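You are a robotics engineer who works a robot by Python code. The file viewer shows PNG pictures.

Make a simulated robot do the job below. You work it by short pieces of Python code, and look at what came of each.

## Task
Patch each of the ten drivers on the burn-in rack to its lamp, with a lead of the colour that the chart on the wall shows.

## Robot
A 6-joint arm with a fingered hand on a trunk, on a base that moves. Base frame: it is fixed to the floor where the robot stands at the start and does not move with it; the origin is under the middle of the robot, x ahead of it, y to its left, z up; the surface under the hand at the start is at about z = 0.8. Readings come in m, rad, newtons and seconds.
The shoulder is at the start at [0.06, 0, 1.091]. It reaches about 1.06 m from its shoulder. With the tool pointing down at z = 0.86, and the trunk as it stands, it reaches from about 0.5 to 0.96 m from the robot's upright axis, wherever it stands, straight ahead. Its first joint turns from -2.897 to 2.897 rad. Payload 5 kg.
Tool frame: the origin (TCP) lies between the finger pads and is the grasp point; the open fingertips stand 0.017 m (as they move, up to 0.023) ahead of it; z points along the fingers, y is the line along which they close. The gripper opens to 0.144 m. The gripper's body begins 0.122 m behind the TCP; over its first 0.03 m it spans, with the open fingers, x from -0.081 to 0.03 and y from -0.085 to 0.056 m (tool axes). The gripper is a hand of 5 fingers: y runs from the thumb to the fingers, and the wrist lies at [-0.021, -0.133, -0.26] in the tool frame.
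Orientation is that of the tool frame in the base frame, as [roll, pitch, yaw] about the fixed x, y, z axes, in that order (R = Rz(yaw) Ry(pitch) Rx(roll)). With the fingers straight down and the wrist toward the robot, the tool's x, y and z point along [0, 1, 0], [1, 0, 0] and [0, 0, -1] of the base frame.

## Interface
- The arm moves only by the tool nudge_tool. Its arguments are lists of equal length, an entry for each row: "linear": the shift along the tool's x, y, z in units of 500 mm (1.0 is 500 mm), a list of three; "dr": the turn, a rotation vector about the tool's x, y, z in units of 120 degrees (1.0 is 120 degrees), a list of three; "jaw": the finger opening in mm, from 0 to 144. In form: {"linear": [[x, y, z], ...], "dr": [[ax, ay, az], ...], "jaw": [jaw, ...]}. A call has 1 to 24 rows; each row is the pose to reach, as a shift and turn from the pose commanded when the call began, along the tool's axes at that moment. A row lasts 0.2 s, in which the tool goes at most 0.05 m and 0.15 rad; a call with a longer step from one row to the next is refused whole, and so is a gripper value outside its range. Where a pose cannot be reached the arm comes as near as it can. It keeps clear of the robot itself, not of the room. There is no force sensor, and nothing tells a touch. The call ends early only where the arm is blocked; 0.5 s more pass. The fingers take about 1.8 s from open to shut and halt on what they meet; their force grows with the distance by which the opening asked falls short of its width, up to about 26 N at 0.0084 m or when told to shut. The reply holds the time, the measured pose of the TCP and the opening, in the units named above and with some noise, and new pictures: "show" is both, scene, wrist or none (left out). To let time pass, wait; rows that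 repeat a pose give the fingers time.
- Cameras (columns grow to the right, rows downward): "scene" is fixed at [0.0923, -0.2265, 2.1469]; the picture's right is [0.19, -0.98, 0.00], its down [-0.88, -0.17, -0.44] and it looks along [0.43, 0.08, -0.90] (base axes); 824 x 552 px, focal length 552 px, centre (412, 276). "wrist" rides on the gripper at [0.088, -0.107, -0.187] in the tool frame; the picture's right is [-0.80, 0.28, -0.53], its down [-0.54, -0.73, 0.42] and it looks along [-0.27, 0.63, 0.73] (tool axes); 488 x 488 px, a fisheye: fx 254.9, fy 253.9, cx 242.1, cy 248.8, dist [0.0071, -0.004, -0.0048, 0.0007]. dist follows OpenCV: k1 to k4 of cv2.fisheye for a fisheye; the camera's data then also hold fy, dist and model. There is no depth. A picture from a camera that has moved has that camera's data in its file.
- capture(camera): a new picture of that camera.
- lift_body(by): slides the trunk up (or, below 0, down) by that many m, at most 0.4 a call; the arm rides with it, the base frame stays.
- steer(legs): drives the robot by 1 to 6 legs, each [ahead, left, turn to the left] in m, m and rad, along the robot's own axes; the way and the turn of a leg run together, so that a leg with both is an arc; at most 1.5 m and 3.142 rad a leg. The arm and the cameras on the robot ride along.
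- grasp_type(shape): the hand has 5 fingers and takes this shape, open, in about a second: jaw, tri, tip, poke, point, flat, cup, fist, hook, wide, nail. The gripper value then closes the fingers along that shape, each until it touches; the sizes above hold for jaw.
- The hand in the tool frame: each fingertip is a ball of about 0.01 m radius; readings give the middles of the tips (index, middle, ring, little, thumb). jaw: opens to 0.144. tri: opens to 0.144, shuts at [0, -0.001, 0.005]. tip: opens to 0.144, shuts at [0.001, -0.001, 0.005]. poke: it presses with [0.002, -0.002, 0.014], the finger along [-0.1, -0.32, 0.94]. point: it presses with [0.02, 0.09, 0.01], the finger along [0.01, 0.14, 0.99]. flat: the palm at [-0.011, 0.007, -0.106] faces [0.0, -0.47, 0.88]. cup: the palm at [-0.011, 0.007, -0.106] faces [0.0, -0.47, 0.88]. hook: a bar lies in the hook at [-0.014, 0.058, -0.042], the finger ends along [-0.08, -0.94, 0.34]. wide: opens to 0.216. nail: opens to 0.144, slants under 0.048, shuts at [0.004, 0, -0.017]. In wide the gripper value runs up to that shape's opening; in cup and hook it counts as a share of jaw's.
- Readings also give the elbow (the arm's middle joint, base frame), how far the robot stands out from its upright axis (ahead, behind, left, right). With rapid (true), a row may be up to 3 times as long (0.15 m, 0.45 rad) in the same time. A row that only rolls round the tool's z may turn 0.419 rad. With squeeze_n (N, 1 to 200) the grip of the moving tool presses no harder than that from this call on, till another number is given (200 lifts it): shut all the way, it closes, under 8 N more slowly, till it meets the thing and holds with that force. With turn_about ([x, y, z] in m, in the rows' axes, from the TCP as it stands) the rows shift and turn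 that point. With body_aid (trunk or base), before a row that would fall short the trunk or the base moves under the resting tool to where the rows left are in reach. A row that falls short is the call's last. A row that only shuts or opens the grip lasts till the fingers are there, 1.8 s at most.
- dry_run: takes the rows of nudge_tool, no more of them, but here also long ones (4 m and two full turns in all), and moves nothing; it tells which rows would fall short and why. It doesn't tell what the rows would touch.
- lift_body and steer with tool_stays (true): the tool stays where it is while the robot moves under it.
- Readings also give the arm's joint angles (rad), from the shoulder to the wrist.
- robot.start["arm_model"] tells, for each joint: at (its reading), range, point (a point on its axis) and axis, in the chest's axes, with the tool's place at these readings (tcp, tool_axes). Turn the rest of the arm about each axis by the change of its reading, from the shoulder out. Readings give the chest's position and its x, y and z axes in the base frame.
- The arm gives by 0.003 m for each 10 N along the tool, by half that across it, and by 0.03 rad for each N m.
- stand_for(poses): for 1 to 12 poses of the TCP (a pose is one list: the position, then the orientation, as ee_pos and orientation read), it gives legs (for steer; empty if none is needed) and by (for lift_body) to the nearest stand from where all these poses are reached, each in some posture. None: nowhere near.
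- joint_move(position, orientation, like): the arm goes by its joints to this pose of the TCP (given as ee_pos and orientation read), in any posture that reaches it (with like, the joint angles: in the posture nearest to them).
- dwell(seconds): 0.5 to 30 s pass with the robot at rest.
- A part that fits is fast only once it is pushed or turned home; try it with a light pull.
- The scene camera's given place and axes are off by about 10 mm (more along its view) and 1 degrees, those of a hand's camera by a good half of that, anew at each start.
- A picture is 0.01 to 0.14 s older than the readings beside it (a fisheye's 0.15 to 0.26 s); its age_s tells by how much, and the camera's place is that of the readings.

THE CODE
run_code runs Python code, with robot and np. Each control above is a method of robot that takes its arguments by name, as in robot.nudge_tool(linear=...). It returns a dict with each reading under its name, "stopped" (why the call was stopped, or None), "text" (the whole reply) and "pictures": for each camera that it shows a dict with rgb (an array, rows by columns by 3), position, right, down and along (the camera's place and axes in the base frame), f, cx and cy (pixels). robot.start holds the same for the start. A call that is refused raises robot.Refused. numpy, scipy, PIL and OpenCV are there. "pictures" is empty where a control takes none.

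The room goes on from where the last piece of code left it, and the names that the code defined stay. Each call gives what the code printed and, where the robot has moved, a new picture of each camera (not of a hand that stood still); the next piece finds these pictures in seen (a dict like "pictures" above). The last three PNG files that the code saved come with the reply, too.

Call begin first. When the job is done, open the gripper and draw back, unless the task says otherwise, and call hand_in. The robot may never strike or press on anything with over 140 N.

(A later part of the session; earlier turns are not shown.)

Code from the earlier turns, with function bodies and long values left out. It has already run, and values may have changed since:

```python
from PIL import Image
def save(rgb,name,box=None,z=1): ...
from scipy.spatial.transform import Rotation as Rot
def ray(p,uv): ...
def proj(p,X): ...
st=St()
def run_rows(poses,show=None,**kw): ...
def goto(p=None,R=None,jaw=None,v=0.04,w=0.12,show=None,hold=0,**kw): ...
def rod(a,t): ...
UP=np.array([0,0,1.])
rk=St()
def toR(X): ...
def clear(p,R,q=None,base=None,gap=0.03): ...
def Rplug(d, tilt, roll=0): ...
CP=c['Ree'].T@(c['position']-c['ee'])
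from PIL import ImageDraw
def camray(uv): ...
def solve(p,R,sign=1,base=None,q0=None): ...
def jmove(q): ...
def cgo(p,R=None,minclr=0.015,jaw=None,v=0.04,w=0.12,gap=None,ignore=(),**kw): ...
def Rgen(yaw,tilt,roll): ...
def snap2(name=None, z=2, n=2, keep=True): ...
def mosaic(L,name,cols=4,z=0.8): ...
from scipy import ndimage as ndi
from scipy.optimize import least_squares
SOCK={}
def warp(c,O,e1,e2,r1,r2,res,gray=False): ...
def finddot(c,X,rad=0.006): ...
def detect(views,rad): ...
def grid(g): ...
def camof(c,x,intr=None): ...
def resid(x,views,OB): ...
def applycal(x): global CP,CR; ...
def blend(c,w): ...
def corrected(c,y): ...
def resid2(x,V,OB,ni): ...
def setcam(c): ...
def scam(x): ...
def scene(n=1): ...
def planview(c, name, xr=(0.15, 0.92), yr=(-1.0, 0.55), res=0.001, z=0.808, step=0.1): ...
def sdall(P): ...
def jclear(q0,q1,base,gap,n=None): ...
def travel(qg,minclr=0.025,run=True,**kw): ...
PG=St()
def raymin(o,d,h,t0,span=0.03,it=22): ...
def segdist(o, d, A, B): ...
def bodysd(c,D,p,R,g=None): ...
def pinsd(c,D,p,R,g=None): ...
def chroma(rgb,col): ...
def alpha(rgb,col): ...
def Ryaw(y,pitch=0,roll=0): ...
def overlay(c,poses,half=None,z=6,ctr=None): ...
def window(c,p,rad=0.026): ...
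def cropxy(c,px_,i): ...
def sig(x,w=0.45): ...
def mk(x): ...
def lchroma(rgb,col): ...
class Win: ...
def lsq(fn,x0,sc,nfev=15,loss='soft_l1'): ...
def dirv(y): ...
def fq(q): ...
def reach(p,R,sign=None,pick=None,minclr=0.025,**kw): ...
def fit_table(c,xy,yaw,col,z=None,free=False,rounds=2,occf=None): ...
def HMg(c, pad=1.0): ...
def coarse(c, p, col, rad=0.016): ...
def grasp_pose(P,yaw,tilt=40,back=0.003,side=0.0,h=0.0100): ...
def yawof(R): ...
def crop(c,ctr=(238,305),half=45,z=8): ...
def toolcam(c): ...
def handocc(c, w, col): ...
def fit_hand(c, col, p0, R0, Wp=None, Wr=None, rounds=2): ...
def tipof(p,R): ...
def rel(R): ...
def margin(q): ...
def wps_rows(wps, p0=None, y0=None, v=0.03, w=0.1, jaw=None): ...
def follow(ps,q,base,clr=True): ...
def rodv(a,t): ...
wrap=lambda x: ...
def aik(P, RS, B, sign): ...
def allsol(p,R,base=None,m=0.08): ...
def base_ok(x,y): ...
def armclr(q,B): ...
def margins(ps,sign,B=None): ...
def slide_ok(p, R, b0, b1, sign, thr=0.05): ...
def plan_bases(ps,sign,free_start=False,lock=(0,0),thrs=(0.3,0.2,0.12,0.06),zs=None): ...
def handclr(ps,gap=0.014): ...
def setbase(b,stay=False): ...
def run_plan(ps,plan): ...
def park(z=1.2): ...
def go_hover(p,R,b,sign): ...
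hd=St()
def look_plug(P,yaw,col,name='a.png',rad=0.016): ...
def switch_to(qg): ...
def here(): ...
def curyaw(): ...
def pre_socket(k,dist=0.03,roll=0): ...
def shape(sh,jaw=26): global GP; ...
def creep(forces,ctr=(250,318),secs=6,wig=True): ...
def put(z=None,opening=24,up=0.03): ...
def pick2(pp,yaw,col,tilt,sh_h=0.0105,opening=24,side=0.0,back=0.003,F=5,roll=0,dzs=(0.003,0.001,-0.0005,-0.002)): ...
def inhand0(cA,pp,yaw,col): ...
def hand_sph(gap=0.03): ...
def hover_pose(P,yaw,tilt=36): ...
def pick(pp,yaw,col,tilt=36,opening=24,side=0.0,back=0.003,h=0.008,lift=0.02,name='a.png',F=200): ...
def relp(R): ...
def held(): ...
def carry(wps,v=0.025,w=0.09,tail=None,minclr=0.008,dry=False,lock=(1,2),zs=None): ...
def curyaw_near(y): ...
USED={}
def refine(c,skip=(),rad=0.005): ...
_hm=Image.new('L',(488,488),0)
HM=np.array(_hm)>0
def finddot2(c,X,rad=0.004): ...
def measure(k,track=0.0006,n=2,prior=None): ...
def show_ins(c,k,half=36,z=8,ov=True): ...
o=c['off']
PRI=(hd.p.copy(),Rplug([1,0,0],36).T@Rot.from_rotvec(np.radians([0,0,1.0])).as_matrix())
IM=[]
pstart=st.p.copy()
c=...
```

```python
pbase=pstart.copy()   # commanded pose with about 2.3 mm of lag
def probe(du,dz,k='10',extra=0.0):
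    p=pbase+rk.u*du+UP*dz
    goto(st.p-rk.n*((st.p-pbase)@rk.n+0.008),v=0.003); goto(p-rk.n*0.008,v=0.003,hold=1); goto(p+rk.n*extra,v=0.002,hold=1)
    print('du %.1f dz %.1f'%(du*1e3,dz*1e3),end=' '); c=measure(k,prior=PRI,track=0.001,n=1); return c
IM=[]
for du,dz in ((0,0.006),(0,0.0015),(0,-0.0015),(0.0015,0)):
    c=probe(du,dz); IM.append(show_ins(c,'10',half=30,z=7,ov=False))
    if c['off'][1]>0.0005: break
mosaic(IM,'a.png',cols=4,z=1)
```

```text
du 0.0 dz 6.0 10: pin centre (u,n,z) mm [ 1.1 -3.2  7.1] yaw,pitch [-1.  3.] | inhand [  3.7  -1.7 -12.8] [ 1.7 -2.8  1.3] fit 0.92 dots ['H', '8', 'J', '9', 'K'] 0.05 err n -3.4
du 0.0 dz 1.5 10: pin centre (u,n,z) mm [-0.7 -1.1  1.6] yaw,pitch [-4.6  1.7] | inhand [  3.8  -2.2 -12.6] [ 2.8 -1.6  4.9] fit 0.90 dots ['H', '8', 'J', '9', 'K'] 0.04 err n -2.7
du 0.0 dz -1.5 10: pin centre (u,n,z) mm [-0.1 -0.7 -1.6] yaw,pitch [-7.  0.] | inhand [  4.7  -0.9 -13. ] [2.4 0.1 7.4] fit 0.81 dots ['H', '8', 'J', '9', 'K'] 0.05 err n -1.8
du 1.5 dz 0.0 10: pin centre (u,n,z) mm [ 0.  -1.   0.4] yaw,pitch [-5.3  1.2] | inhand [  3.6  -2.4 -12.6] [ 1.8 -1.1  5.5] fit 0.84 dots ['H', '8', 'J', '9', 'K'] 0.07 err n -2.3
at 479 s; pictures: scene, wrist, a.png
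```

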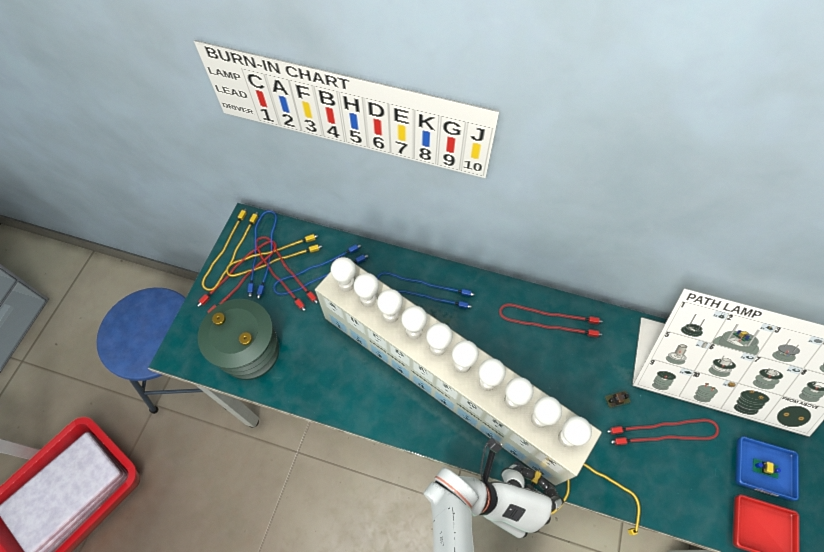

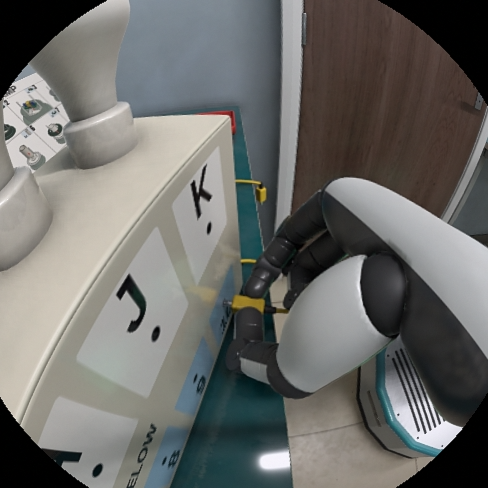

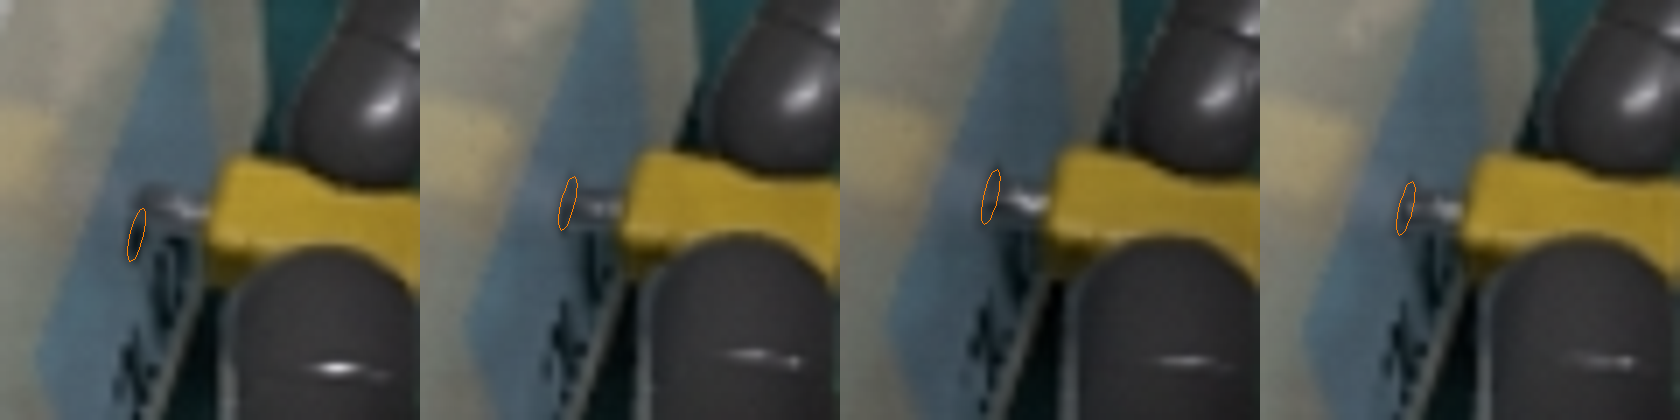

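```python
def ins_pose(k,tip_t,depth,yaw=0,pitch=0,du=0,dz=0,roll=0):
    R=rod(UP,-np.radians(yaw))@rod(rk.u,np.radians(pitch))@Rplug(rk.n,hd.tilt,roll)
    return SOCK[k]+rk.n*depth+rk.u*du+UP*dz-R@tip_t,R
TIP=tipof(*PRI); R_=Rplug(rk.n,36); d0=pbase+R_@TIP-SOCK['10']; print('commanded tip',d0@rk.u,d0@rk.n,d0[2])
du0,dn0,dz0=d0@rk.u,d0@rk.n,d0[2]
IM=[]
p,R=ins_pose('10',TIP,dn0-0.004,5,0,du0,dz0); goto(p,R,v=0.002,w=0.03,hold=1); goto(jaw=0,hold=2,squeeze_n=200)
p,R=ins_pose('10',TIP,dn0+0.001,5,0,du0,dz0); goto(p,R,v=0.002,hold=1); c=measure('10',prior=PRI,track=0.001,n=1); IM.append(show_ins(c,'10',half=30,z=7,ov=False))
def wiggle(k,depth,y0,p0,amp=4,du=0,dz=0,roll=0,tip=None):
    ps=[]
    for t in np.linspace(0,2*np.pi,13)[:-1]:
        p,R=ins_pose(k,TIP if tip is None else tip,depth,y0+amp*np.sin(t),p0+amp*np.cos(t),du,dz,roll); ps.append((p,R,0))
    p,R=ins_pose(k,TIP if tip is None else tip,depth,y0,p0,du,dz,roll); ps+=[(p,R,0)]*2; run_rows(ps)
for dd in (0.001,0.003):
    wiggle('10',dn0+dd,5,0,4,du0,dz0); c=measure('10',prior=PRI,track=0.001,n=1); IM.append(show_ins(c,'10',half=30,z=7,ov=False))
mosaic(IM,'a.png',cols=3,z=1)
```

```text
commanded tip -0.0004404266132338809 0.003431244651113946 0.0003792462814850017
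10: pin centre (u,n,z) mm [-0.5  0.1 -0.2] yaw,pitch [-1.9  1.8] | inhand [  4.3  -1.7 -12.7] [ 2.7 -1.8  7. ] fit 0.82 dots ['8', 'J', '9', 'K'] 0.05 err n -1.9
10: pin centre (u,n,z) mm [-0.6  0.5 -0.1] yaw,pitch [2.6 0.6] | inhand [  3.6  -1.8 -12.9] [ 2.7 -0.2  2.5] fit 0.94 dots ['8', 'J', '9', 'K'] 0.08 err n -1.3
10: pin centre (u,n,z) mm [-0.3  1.2  0.1] yaw,pitch [2.  2.7] | inhand [  3.1  -2.  -13. ] [ 4.6 -2.4  3.1] fit 0.82 dots ['8', 'J', '9', 'K'] 0.03 err n -2.2
at 490 s; pictures: scene, wrist, a.png
```

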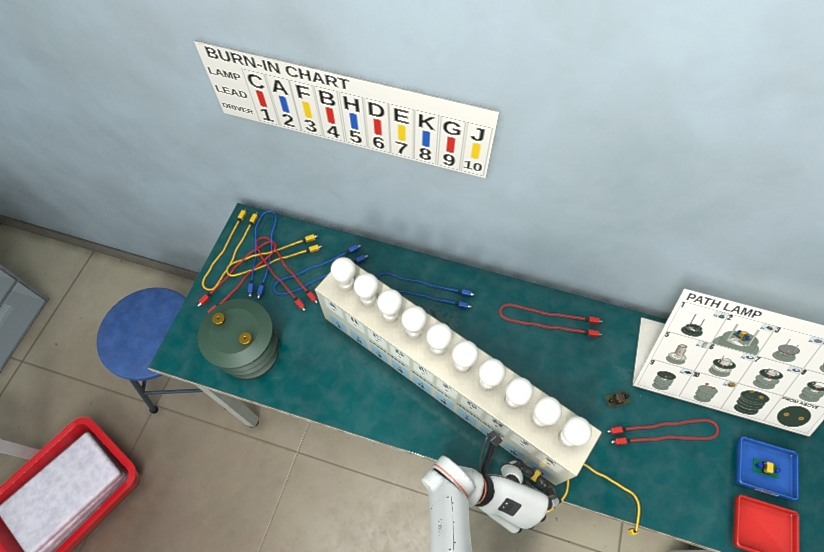

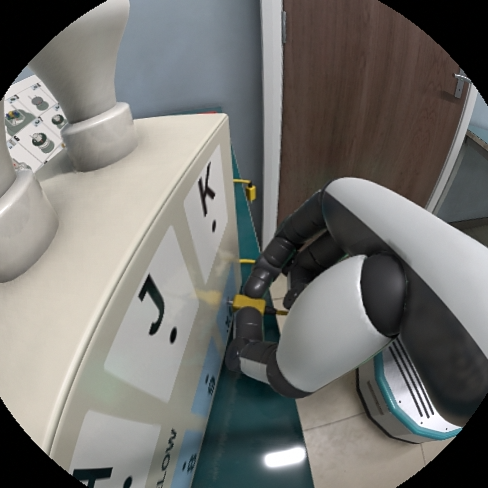

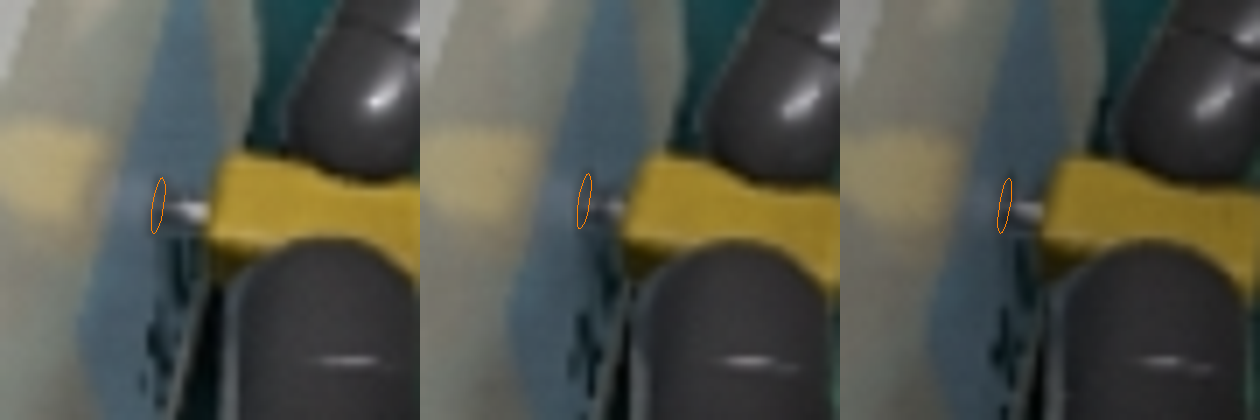

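```python
IM=[]; print(toR(c['position']),clear(st.p,st.R,gap=0.01))
for dd in (0.005,0.007,0.009):
    p,R=ins_pose('10',TIP,dn0+dd,4,0,du0,dz0); goto(p,R,v=0.002,hold=2)
    c=measure('10',prior=c['plug'][:1]+PRI[1:],track=0.0015,n=1); IM.append(show_ins(c,'10',half=30,z=7,ov=False)); print(c['tips'][[0,4]].tolist())
    if (c['raw'][0]-st.p)@rk.n<-0.006: break
mosaic(IM,'a.png',cols=3,z=1)
```

```text
[-0.1478 -0.0399  1.0284] {'table': 0.043, 'rack': 0.011, 'lamps': 0.041, 'plamp': 0.446, 'wall': 0.465, 'sheet': 0.347}
few dots 1
10: pin centre (u,n,z) mm [-1.1  4.   0.4] yaw,pitch [0.3 1.6] | inhand [  3.1  -1.8 -13.1] [ 3.1 -1.4  3.9] fit 0.92 dots 1 -1.00 err n -4.0
[[0.0053, 0.0119, -0.0164], [0.0031, -0.0161, -0.0178]]
few dots 0
10: pin centre (u,n,z) mm [-0.6  5.   0.8] yaw,pitch [0.3 2.2] | inhand [  2.7  -1.8 -13.2] [ 5.5 -1.9  3.9] fit 0.87 dots 0 -1.00 err n -5.5
[[0.0046, 0.0131, -0.0156], [0.0031, -0.0161, -0.0178]]
few dots 0
10: pin centre (u,n,z) mm [-0.9  5.9  0.3] yaw,pitch [-2.2  0.6] | inhand [  2.5  -1.3 -13.7] [ 7.9 -0.1  6.3] fit 0.85 dots 0 -1.00 err n -6.9
[[0.0046, 0.0131, -0.0156], [0.0031, -0.0161, -0.0178]]
at 494 s; pictures: scene, wrist, a.png
```

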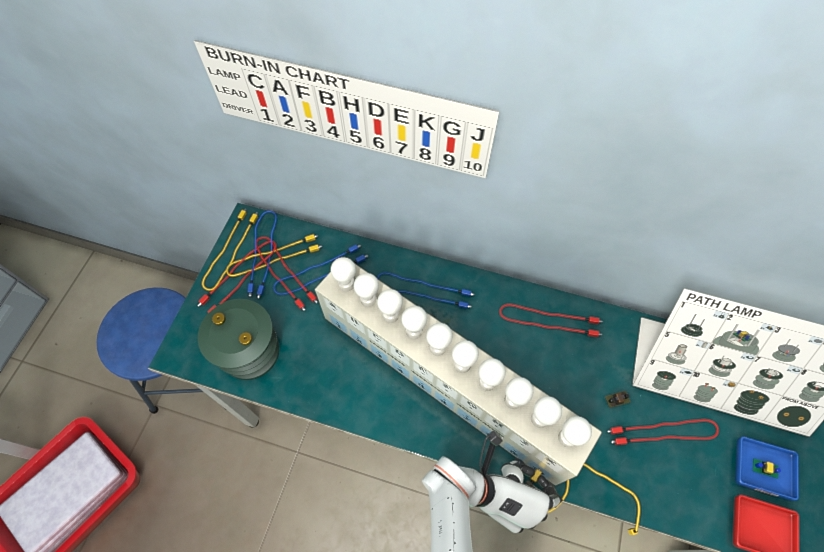

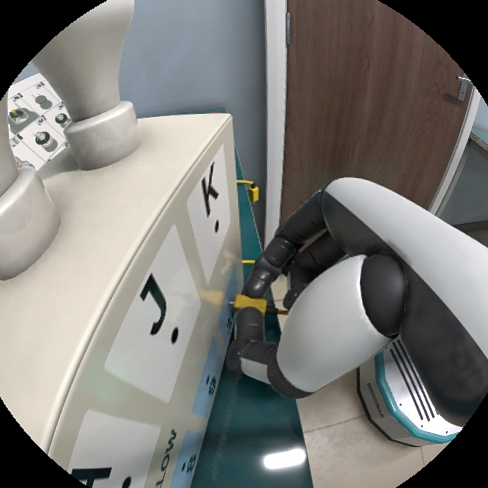

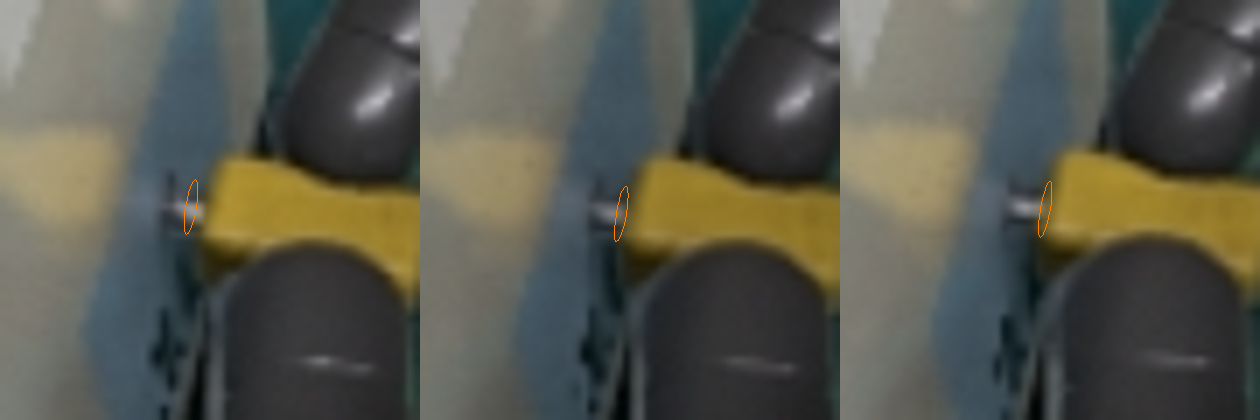

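```python
def finddot2(c,X,rad=0.004):
    # works in the picture itself, so it copes with grazing views
    uv0=proj(c,X)
    if not(10<uv0[0]<478 and 10<uv0[1]<478) or np.hypot(uv0[0]-242,uv0[1]-249)>270 or HM[int(uv0[1]),int(uv0[0])]: return None
    v=X-c['position']; dist=np.linalg.norm(v); cs=v@rk.n/dist
    if cs<0.10 or dist>0.36: return None
    h=int(0.012/dist*255)+7; x0,y0=int(uv0[0])-h,int(uv0[1])-h
    if x0<0 or y0<0 or x0+2*h>=488 or y0+2*h>=488: return None
    rgb=c['rgb'][y0:y0+2*h+1,x0:x0+2*h+1]; g=rgb.astype(float).mean(2); U,Vv=np.meshgrid(np.arange(x0,x0+2*h+1),np.arange(y0,y0+2*h+1))
    J=np.stack([proj(c,X+rk.u*0.001)-uv0,proj(c,X+UP*0.001)-uv0],1)*1000; S=J@J.T*0.0033**2/4+np.eye(2)*0.55; Si=np.linalg.inv(S)
    def md(u): a,b=U-u[0],Vv-u[1]; return np.sqrt(Si[0,0]*a*a+2*Si[0,1]*a*b+Si[1,1]*b*b)
    best=None; sr=int(rad/dist*255*0.8)+1
    for dx in range(-sr,sr+1):
        for dy in range(-sr,sr+1):
            if dx*dx+dy*dy>sr*sr+1: continue
            m=md(uv0+[dx,dy]); ring=g[(m>2.6)&(m<3.6)]; bg=np.percentile(ring,30); sc=(bg-g[m<1.2].mean())/max(bg,1)
            if best is None or sc>best[0]: best=(sc,uv0+[dx,dy])
    if best[0]<0.22: return None
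    u=best[1]
    for k in range(4):
        m=md(u); ring=(m>2.8)&(m<3.8); bg=np.median(g[ring]); dk=1-g/bg; pk=dk[m<1.5].max(); w=np.clip(dk-0.25*pk,0,None)*(m<2.9); u=np.array([(w*U).sum(),(w*Vv).sum()])/w.sum()
    if np.percentile(dk[ring],95)>0.5*pk: return None
    near=rgb[m<4]
    if max(np.percentile(chroma(near,'y'),97)-24,np.percentile(chroma(near,'r'),97)-22,np.percentile(chroma(near,'b'),97)-55)>0: return None
    return u,(0,0)
_ref=refine
def refine(c,skip=(),rad=0.004):
    e=c['raw'][0]-c['cmd'][0]
    if np.linalg.norm(e)>0.0022:   # under load the reading is nearer the truth
        c=dict(c); c['ee']=c['raw'][0]-e/np.linalg.norm(e)*0.001; setcam(c)
    return _ref(c,skip,rad)
print('last:',toR((lambda d:d['ee']+d['Ree']@tipof(*c['plug']))(refine(setcam(dict(c,ee=c['raw'][0])))))-toR(SOCK['10']))
IM=[]
for dd in (0.004,0.001,-0.002):
    p,R=ins_pose('10',TIP,dn0+dd,3,0,du0,dz0); goto(p,R,v=0.002,hold=2)
    c=measure('10',prior=c['plug'][:1]+PRI[1:],track=0.0015,n=1); IM.append(show_ins(c,'10',half=30,z=7,ov=False))
mosaic(IM,'a.png',cols=3,z=1)
```

```text
last: [-0.0005  0.002  -0.0005]
10: pin centre (u,n,z) mm [-0.2  2.2 -0.1] yaw,pitch [-0.1  1. ] | inhand [  2.9  -1.8 -13.2] [ 4.2 -0.7  3.3] fit 0.86 dots ['8', 'J', '9', 'K'] 0.05 err n -2.3
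10: pin centre (u,n,z) mm [-0.5  1.7  0.1] yaw,pitch [-6.7 -0.3] | inhand [  5.4  -1.  -12.6] [ 6.2  0.9 10. ] fit 0.82 dots ['8', 'J', '9', 'K'] 0.08 err n -1.6
10: pin centre (u,n,z) mm [-0.7  1.1  0.1] yaw,pitch [0.1 0.3] | inhand [  4.5  -1.8 -12.5] [ 4.4 -0.1  3. ] fit 0.91 dots ['8', 'J', '9', 'K'] 0.06 err n 1.6
at 499 s; pictures: scene, wrist, a.png
```

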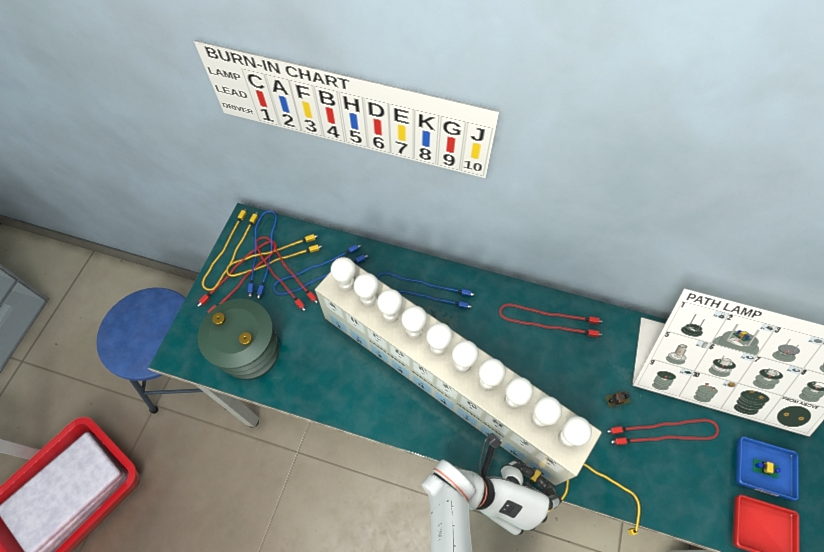

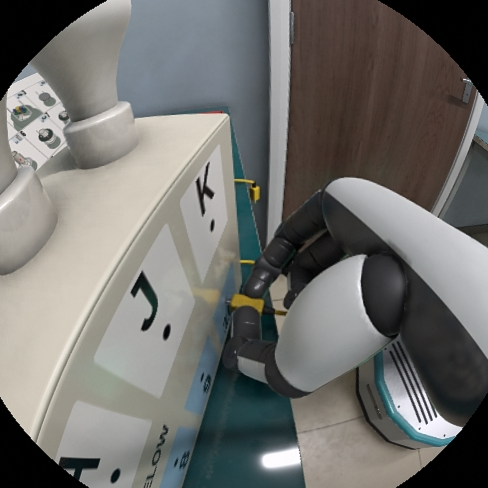

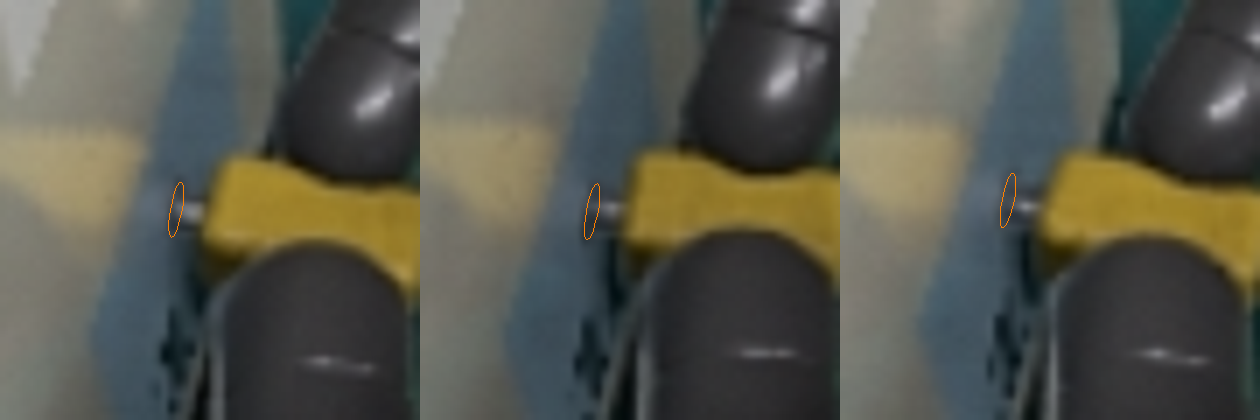

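```python
IM=[]; print(c['corr'])
for du,dz in ((0,0),(0,-0.0015),(0,-0.003),(0,0.0015),(-0.0015,0),(0.0015,0)):
    p,R=ins_pose('10',TIP,dn0+0.006,2,0,du0+du,dz0+dz); goto(p,R,v=0.002,hold=3); print(du,dz,end=' ')
    c=measure('10',prior=c['plug'][:1]+PRI[1:],track=0.0015,n=1); IM.append(show_ins(c,'10',half=26,z=6,ov=False)); e=c['raw'][0]-st.p; print('    err',(np.array([e@rk.u,e@rk.n,e[2]])*1000).round(1),'corr',c['corr'])
    if c['off'][1]>0.0055: break
mosaic(IM,'a.png',cols=3,z=1)
```

```text
[-0.0001 -0.0002 -0.    ]
0 0 10: pin centre (u,n,z) mm [-0.4  1.7  0.9] yaw,pitch [-2.7  3.1] | inhand [  3.2  -2.  -12.9] [ 5.1 -2.6  4.8] fit 0.82 dots ['8', 'J', '9', 'K'] 0.06 err n -3.7
    err [ 1.  -3.7 -0.4] corr [-0.0023  0.001   0.0001]
0 -0.0015 10: pin centre (u,n,z) mm [-0.6  1.9  1.3] yaw,pitch [-2.6  6.1] | inhand [  3.2  -2.2 -12.6] [ 8.8 -5.4  5. ] fit 0.84 dots ['8', 'J', '9', 'K'] 0.07 err n -3.6
    err [ 1.1 -3.6  0.9] corr [-0.0022  0.001   0.0003]
0 -0.003 10: pin centre (u,n,z) mm [-0.6  2.1  1.3] yaw,pitch [-1.9  7.7] | inhand [  3.3  -2.1 -12.6] [ 6.9 -6.9  4.4] fit 0.88 dots ['8', 'J', '9', 'K'] 0.08 err n -4.4
    err [-0.9 -4.4  2.1] corr [-0.0018 -0.0004  0.0002]
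0 0.0015 10: pin centre (u,n,z) mm [-0.8  2.1  1.2] yaw,pitch [-2.7  3.5] | inhand [  3.2  -2.1 -12.7] [ 9.2 -2.9  5. ] fit 0.80 dots ['8', 'J', '9', 'K'] 0.07 err n -4.1
    err [ 0.1 -4.1 -0.6] corr [-0.0018  0.0004 -0.0009]
-0.0015 0 10: pin centre (u,n,z) mm [-0.7  2.3  1.5] yaw,pitch [-0.7  6.4] | inhand [  3.3  -2.1 -12.6] [ 5.9 -6.   3.1] fit 0.85 dots ['8', 'J', '9', 'K'] 0.06 err n -4.0
    err [ 0.1 -4.   0.2] corr [-0.0023 -0.0004 -0.0006]
0.0015 0 10: pin centre (u,n,z) mm [-0.7  2.6  1.6] yaw,pitch [-3.2  6.1] | inhand [  3.1  -2.2 -12.5] [ 8.5 -5.4  5.6] fit 0.80 dots ['8', 'J', '9', 'K'] 0.07 err n -4.4
    err [-1.2 -4.4 -0.7] corr [-0.001   0.0001  0.0005]
at 509 s; pictures: scene, wrist, a.png
```

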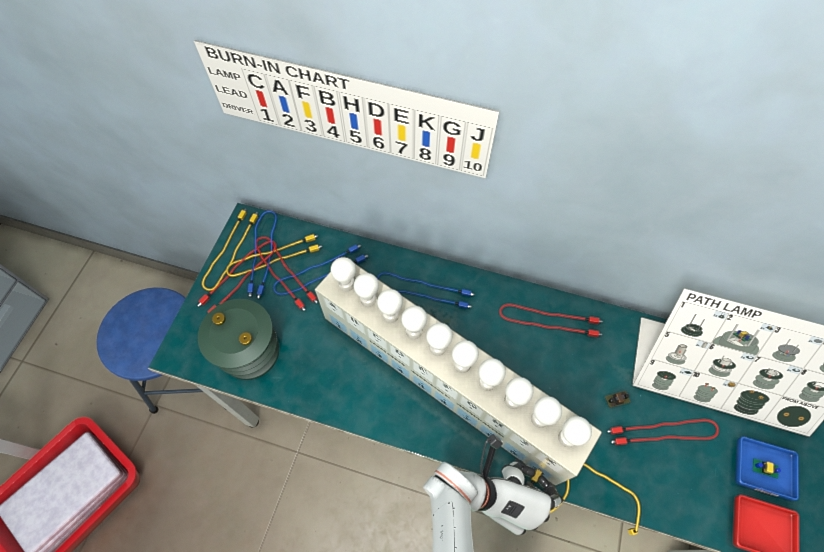

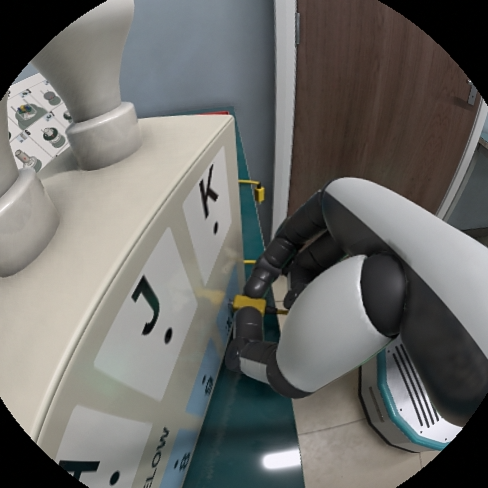

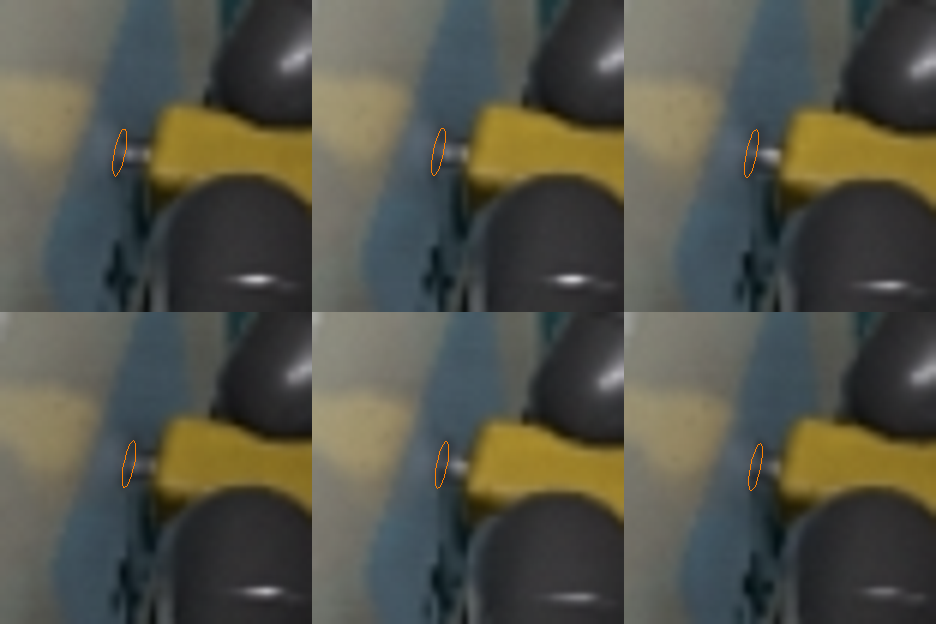

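```python
cL=c
for nm,uv,Xt in (('thumb IP',(226,355),[0.003,-0.044,-0.029]),('thumb tip',(235,322),[0.003,-0.016,-0.018]),('index tip',(245,287),[0.005,0.013,-0.016]),('index DIP',(257,258),[0.006,0.035,-0.028])):
    d=np.linalg.norm(np.array(Xt)-CP); X=cL['position']+ray(cL,uv)[0]*d; print(nm,proj(toolcam(cL),Xt),toR(X))
save(cL['rgb'],'a.png',(190,230,310,400),7)
p,R=ins_pose('10',TIP,dn0+0.001,2,0,du0,dz0); goto(p,R,v=0.002,hold=2); c=measure('10',prior=c['plug'][:1]+PRI[1:],track=0.0015,n=2); print(c['corr'])
S=scene(4); save(S['rgb'],'b.png',(490,440,590,530),9)
```

```text
thumb IP [245.5766 351.2404] [-0.0976 -0.0128  0.8606]
thumb tip [247.7103 319.514 ] [-0.0676 -0.0105  0.8514]
index tip [253.8033 288.37  ] [-0.0351 -0.0104  0.8522]
index DIP [267.5031 261.9225] [-0.0119 -0.0156  0.8637]
10: pin centre (u,n,z) mm [-0.7  2.2  0.2] yaw,pitch [-2.2  0.4] | inhand [  3.6  -1.8 -12.5] [6.3 0.2 4.2] fit 0.81 dots ['8', 'J', '9', 'K'] 0.07 err n 0.1
[-0.0004 -0.0001 -0.    ]
at 511 s; pictures: scene, wrist, a.png, b.png
```

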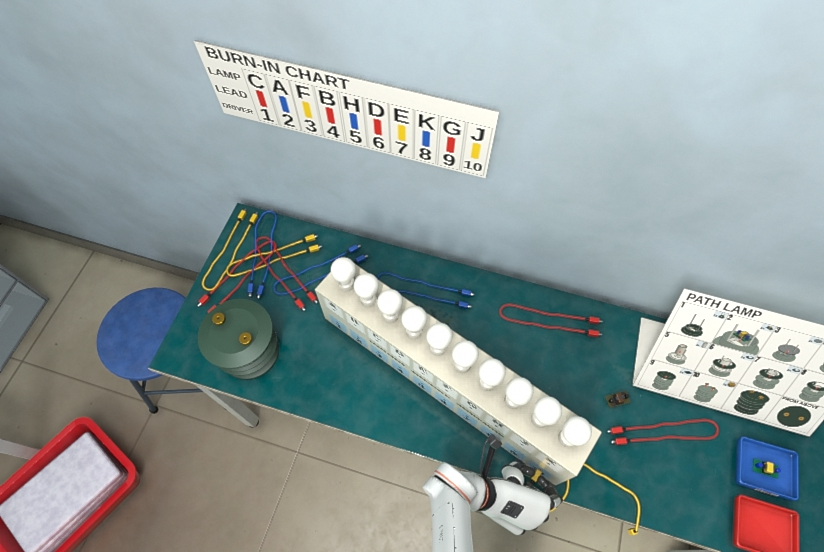

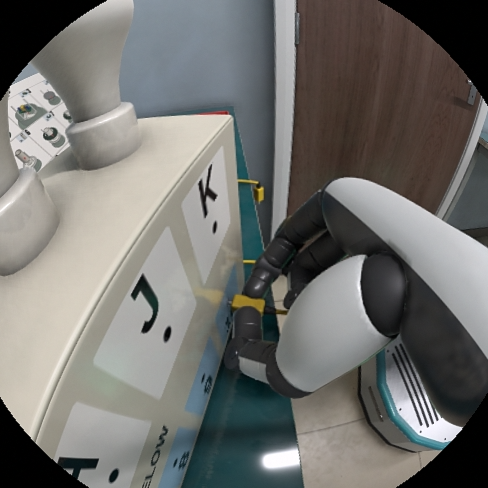

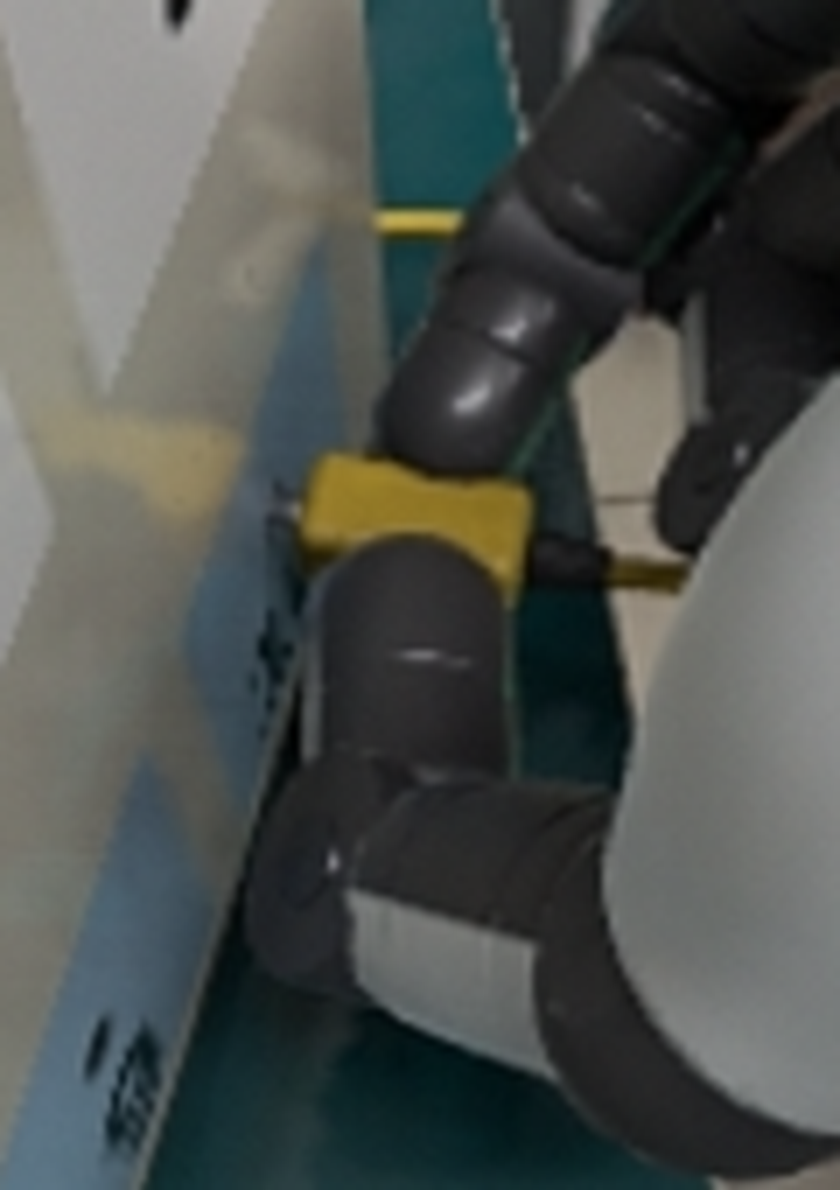

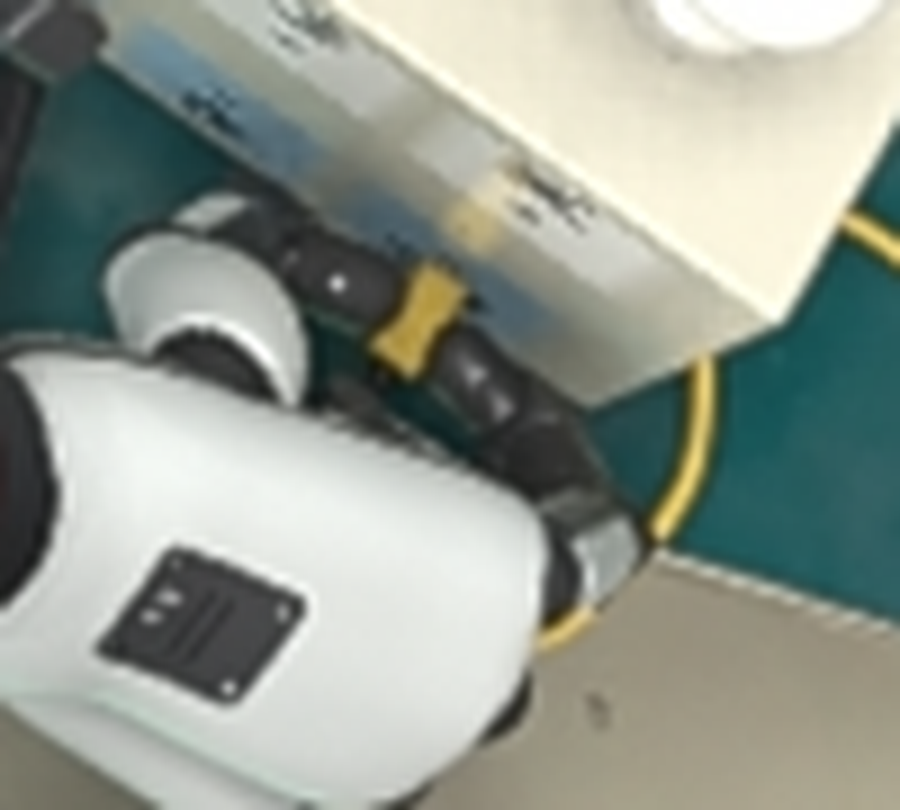

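```python
IM=[]
for dd,amp in ((0.005,5),(0.006,5),(0.007,5),(0.008,5)):
    p,R=ins_pose('10',TIP,dn0+dd,2,0,du0,dz0); goto(p,R,v=0.002)
    wiggle('10',dn0+dd,2,0,amp,du0,dz0); print(dd,end=' ')
    c=measure('10',prior=c['plug'][:1]+PRI[1:],track=0.0015,n=1); IM.append(show_ins(c,'10',half=26,z=6,ov=False))
    if c['off'][1]>0.0058: break
mosaic(IM,'a.png',cols=4,z=1)
```

```text
0.005 10: pin centre (u,n,z) mm [-0.3  3.   0.4] yaw,pitch [0.5 1.9] | inhand [  2.1  -1.9 -13.2] [ 5.  -1.7  1.5] fit 0.93 dots ['8', 'J', '9', 'K'] 0.05 err n -2.9
0.006 10: pin centre (u,n,z) mm [-0.4  3.8  0.6] yaw,pitch [-1.   3.7] | inhand [  2.2  -2.  -13. ] [ 6.1 -3.3  3.1] fit 0.85 dots ['8', 'J', '9', 'K'] 0.06 err n -2.1
0.007 10: pin centre (u,n,z) mm [-0.   4.7  0.5] yaw,pitch [0.8 3.9] | inhand [  2.1  -2.  -13.1] [ 5.5 -3.7  1.4] fit 0.79 dots ['8', 'J', '9', 'K'] 0.04 err n -2.8
0.008 10: pin centre (u,n,z) mm [ 0.2  5.5 -0. ] yaw,pitch [0.8 2.5] | inhand [  2.   -2.1 -13.1] [ 7.  -2.3  1.4] fit 0.81 dots ['8', 'J', '9', 'K'] 0.06 err n -1.4
at 527 s; pictures: scene, wrist, a.png
```

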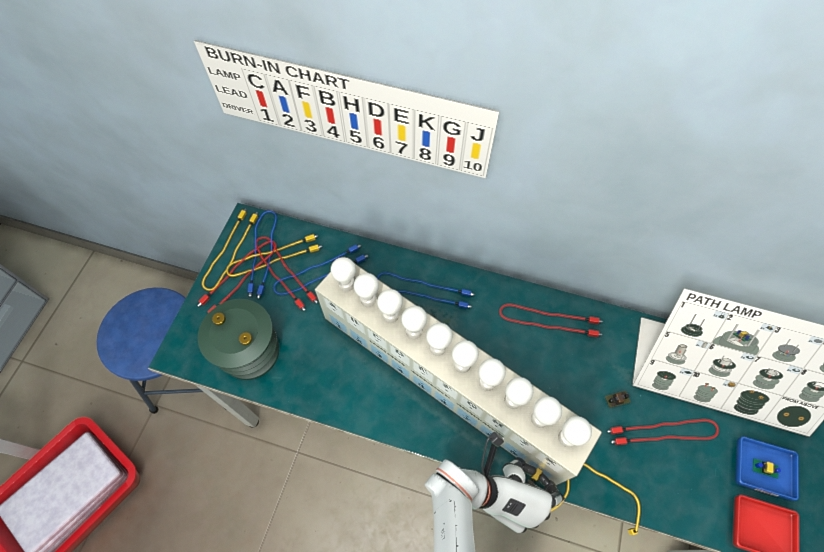

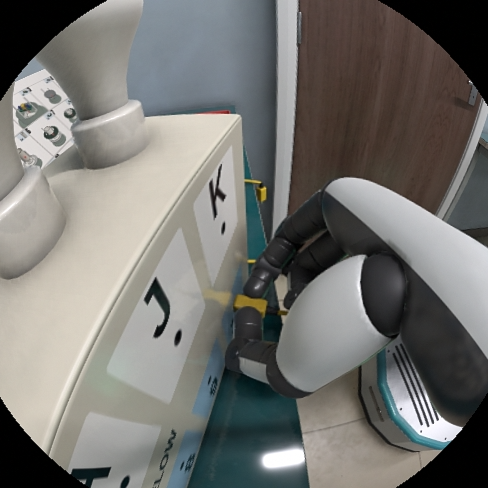

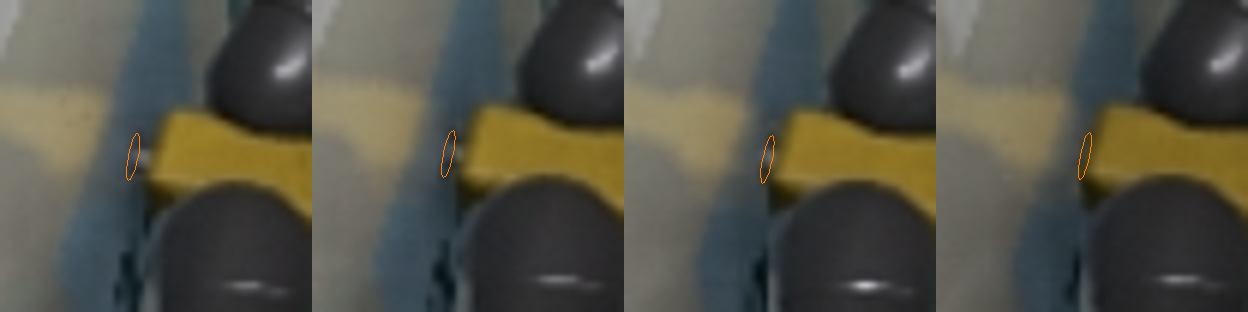

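```python
IM=[]
for dd,amp in ((0.009,5),(0.010,4),(0.011,3),(0.0115,2)):
    p,R=ins_pose('10',TIP,dn0+dd,2,0,du0,dz0); goto(p,R,v=0.002)
    wiggle('10',dn0+dd,2,0,amp,du0,dz0); print(dd,end=' ')
    c=measure('10',prior=c['plug'][:1]+PRI[1:],track=0.0015,n=1); IM.append(show_ins(c,'10',half=26,z=6,ov=False))
for dd in (0.0065,0.003,0.0065):
    p,R=ins_pose('10',TIP,dn0+dd,2,0,du0,dz0); goto(p,R,v=0.002,hold=2); print(dd,end=' ')
    c=measure('10',prior=c['plug'][:1]+PRI[1:],track=0.0015,n=1); IM.append(show_ins(c,'10',half=26,z=6,ov=False))
mosaic(IM,'a.png',cols=4,z=1)
```

```text
0.009 10: pin centre (u,n,z) mm [-0.4  5.9  0.6] yaw,pitch [-0.   4.9] | inhand [  2.1  -2.  -13.2] [12.8 -4.5  2.6] fit 0.73 dots ['8', 'J', '9', 'K'] 0.07 err n -2.8
0.01 10: pin centre (u,n,z) mm [-0.9  6.2  1.2] yaw,pitch [-1.9  6.2] | inhand [  1.9  -2.  -13.2] [14.  -5.7  4.5] fit 0.75 dots ['J', '9', 'K'] 0.07 err n -3.3
0.011 10: pin centre (u,n,z) mm [-0.1  6.  -0.2] yaw,pitch [-1.8  1.6] | inhand [  1.3  -1.4 -13.9] [13.4 -1.   3.8] fit 0.75 dots ['J', '9', 'K'] 0.03 err n -3.5
0.0115 10: pin centre (u,n,z) mm [-0.7  6.1  0.4] yaw,pitch [-3.8  3. ] | inhand [  1.3  -1.5 -13.9] [14.8 -2.2  6.2] fit 0.68 dots ['J', '9', 'K'] 0.02 err n -3.8
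0.0065 10: pin centre (u,n,z) mm [-0.1  5.9 -0.1] yaw,pitch [-0.8  2. ] | inhand [  2.2  -1.7 -13.3] [12.2 -1.6  3. ] fit 0.85 dots ['J', '9', 'K'] 0.02 err n 0.0
0.003 10: pin centre (u,n,z) mm [-0.3  5.8  0.1] yaw,pitch [-0.8  1.9] | inhand [  2.7  -1.7 -12.9] [15.1 -1.6  3. ] fit 0.81 dots ['8', 'J', '9', 'K'] 0.07 err n 2.5
0.0065 10: pin centre (u,n,z) mm [-0.4  5.6  0.1] yaw,pitch [-2.1  2.3] | inhand [  2.3  -1.7 -13.2] [12.9 -1.8  4.3] fit 0.80 dots ['8', 'J', '9', 'K'] 0.06 err n -0.7
at 547 s; pictures: scene, wrist, a.png
```

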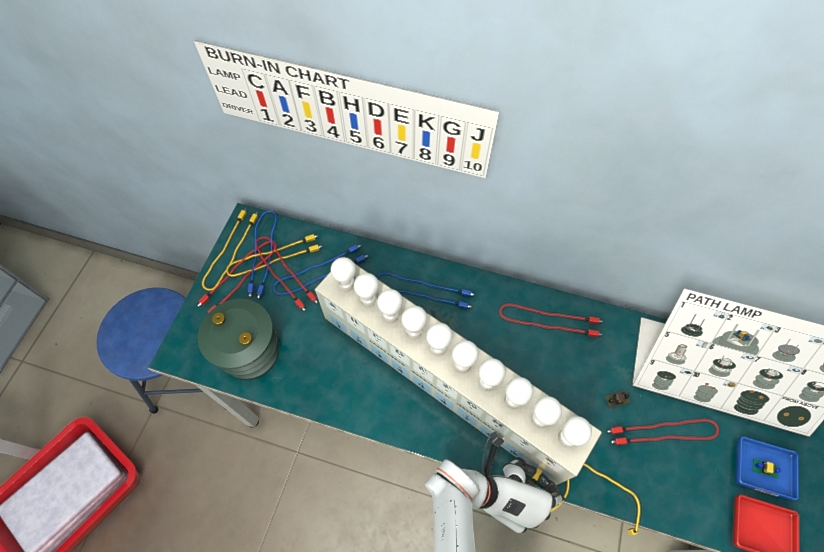

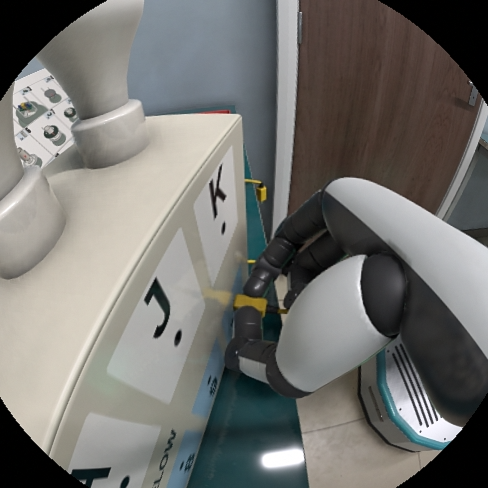

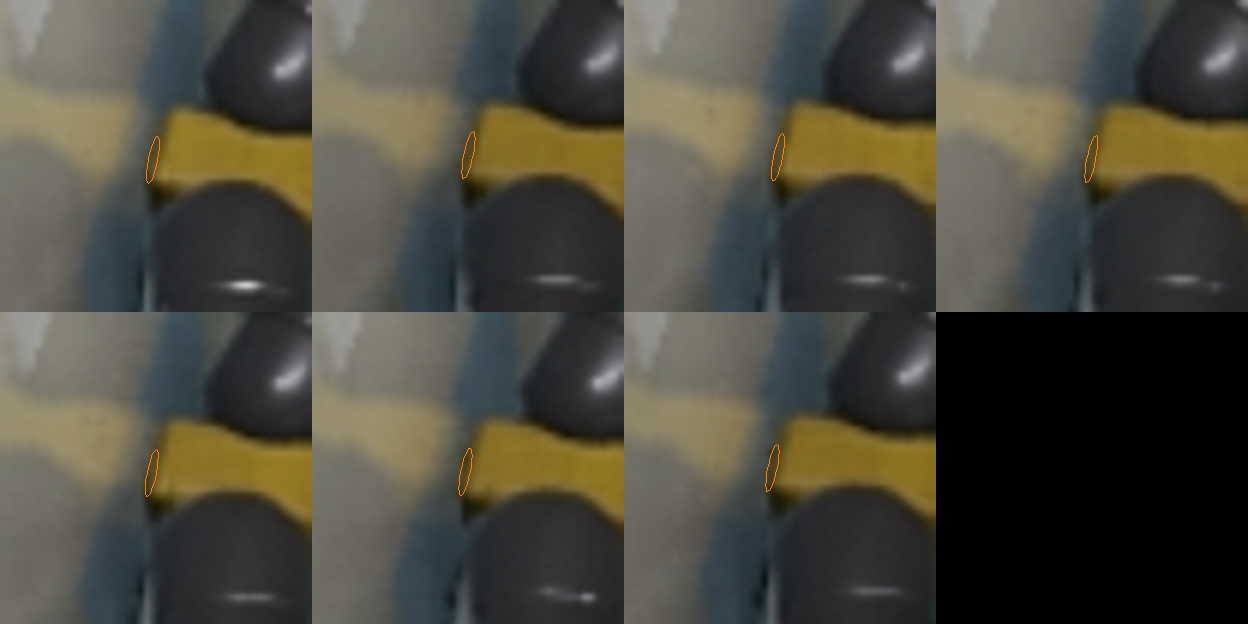

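```python
p,R=ins_pose('10',TIP,dn0+0.0105,2,0,du0,dz0); goto(p,R,v=0.002); wiggle('10',dn0+0.0105,2,0,2,du0,dz0)
p,R=ins_pose('10',TIP,dn0+0.007,2,0,du0,dz0); goto(p,R,v=0.002,hold=1); goto(jaw=24,hold=2)
goto(st.p-rk.n*0.008+UP*0.025,v=0.005); goto(st.p-rk.n*0.04+UP*0.01,v=0.015); USED['10']='y'
def fit_socket(c,k,col):
    R0=np.array([rk.n,np.cross(UP,rk.n),UP]).T; p0=SOCK[k]-rk.n*PG.L/2; x=np.zeros(4)
    pose=lambda x:(lambda R:(SOCK[k]-R[:,0]*(PG.L/2+x[0]),R))(R0@Rot.from_rotvec(x[1:]).as_matrix())
    for it in range(2):
        w=Win(c,pose(x)[0],col); w.prep(*pose(x),band=4,occ=HMg(c)[w.y0:w.y1,w.x0:w.x1])
        x=lsq(lambda x:np.r_[w.res(*pose(x))*0.5,x[1]/0.3,x[2:]/0.05],x,[0.001,0.05,0.05,0.05],12).x
    print(k,'gap to face %.1f mm'%(x[0]*1000),'roll,pitch,yaw',np.degrees(x[1:]).round(1),'fit %.2f'%np.sqrt(np.mean(w.res(*pose(x))**2)),'dots',c.get('ndots')); return pose(x),x[0]
c=refine(snap2('b.png',z=2)); ps_,g_=fit_socket(c,'10','y'); Image.fromarray(overlay(c,[ps_],half=36,z=8)).save('a.png')
```

```text
10 gap to face 1.0 mm roll,pitch,yaw [-1.9 -1.7  0.9] fit 0.80 dots ['H', '8', 'J', '9', 'K']
at 557 s; pictures: scene, wrist, b.png, a.png
```

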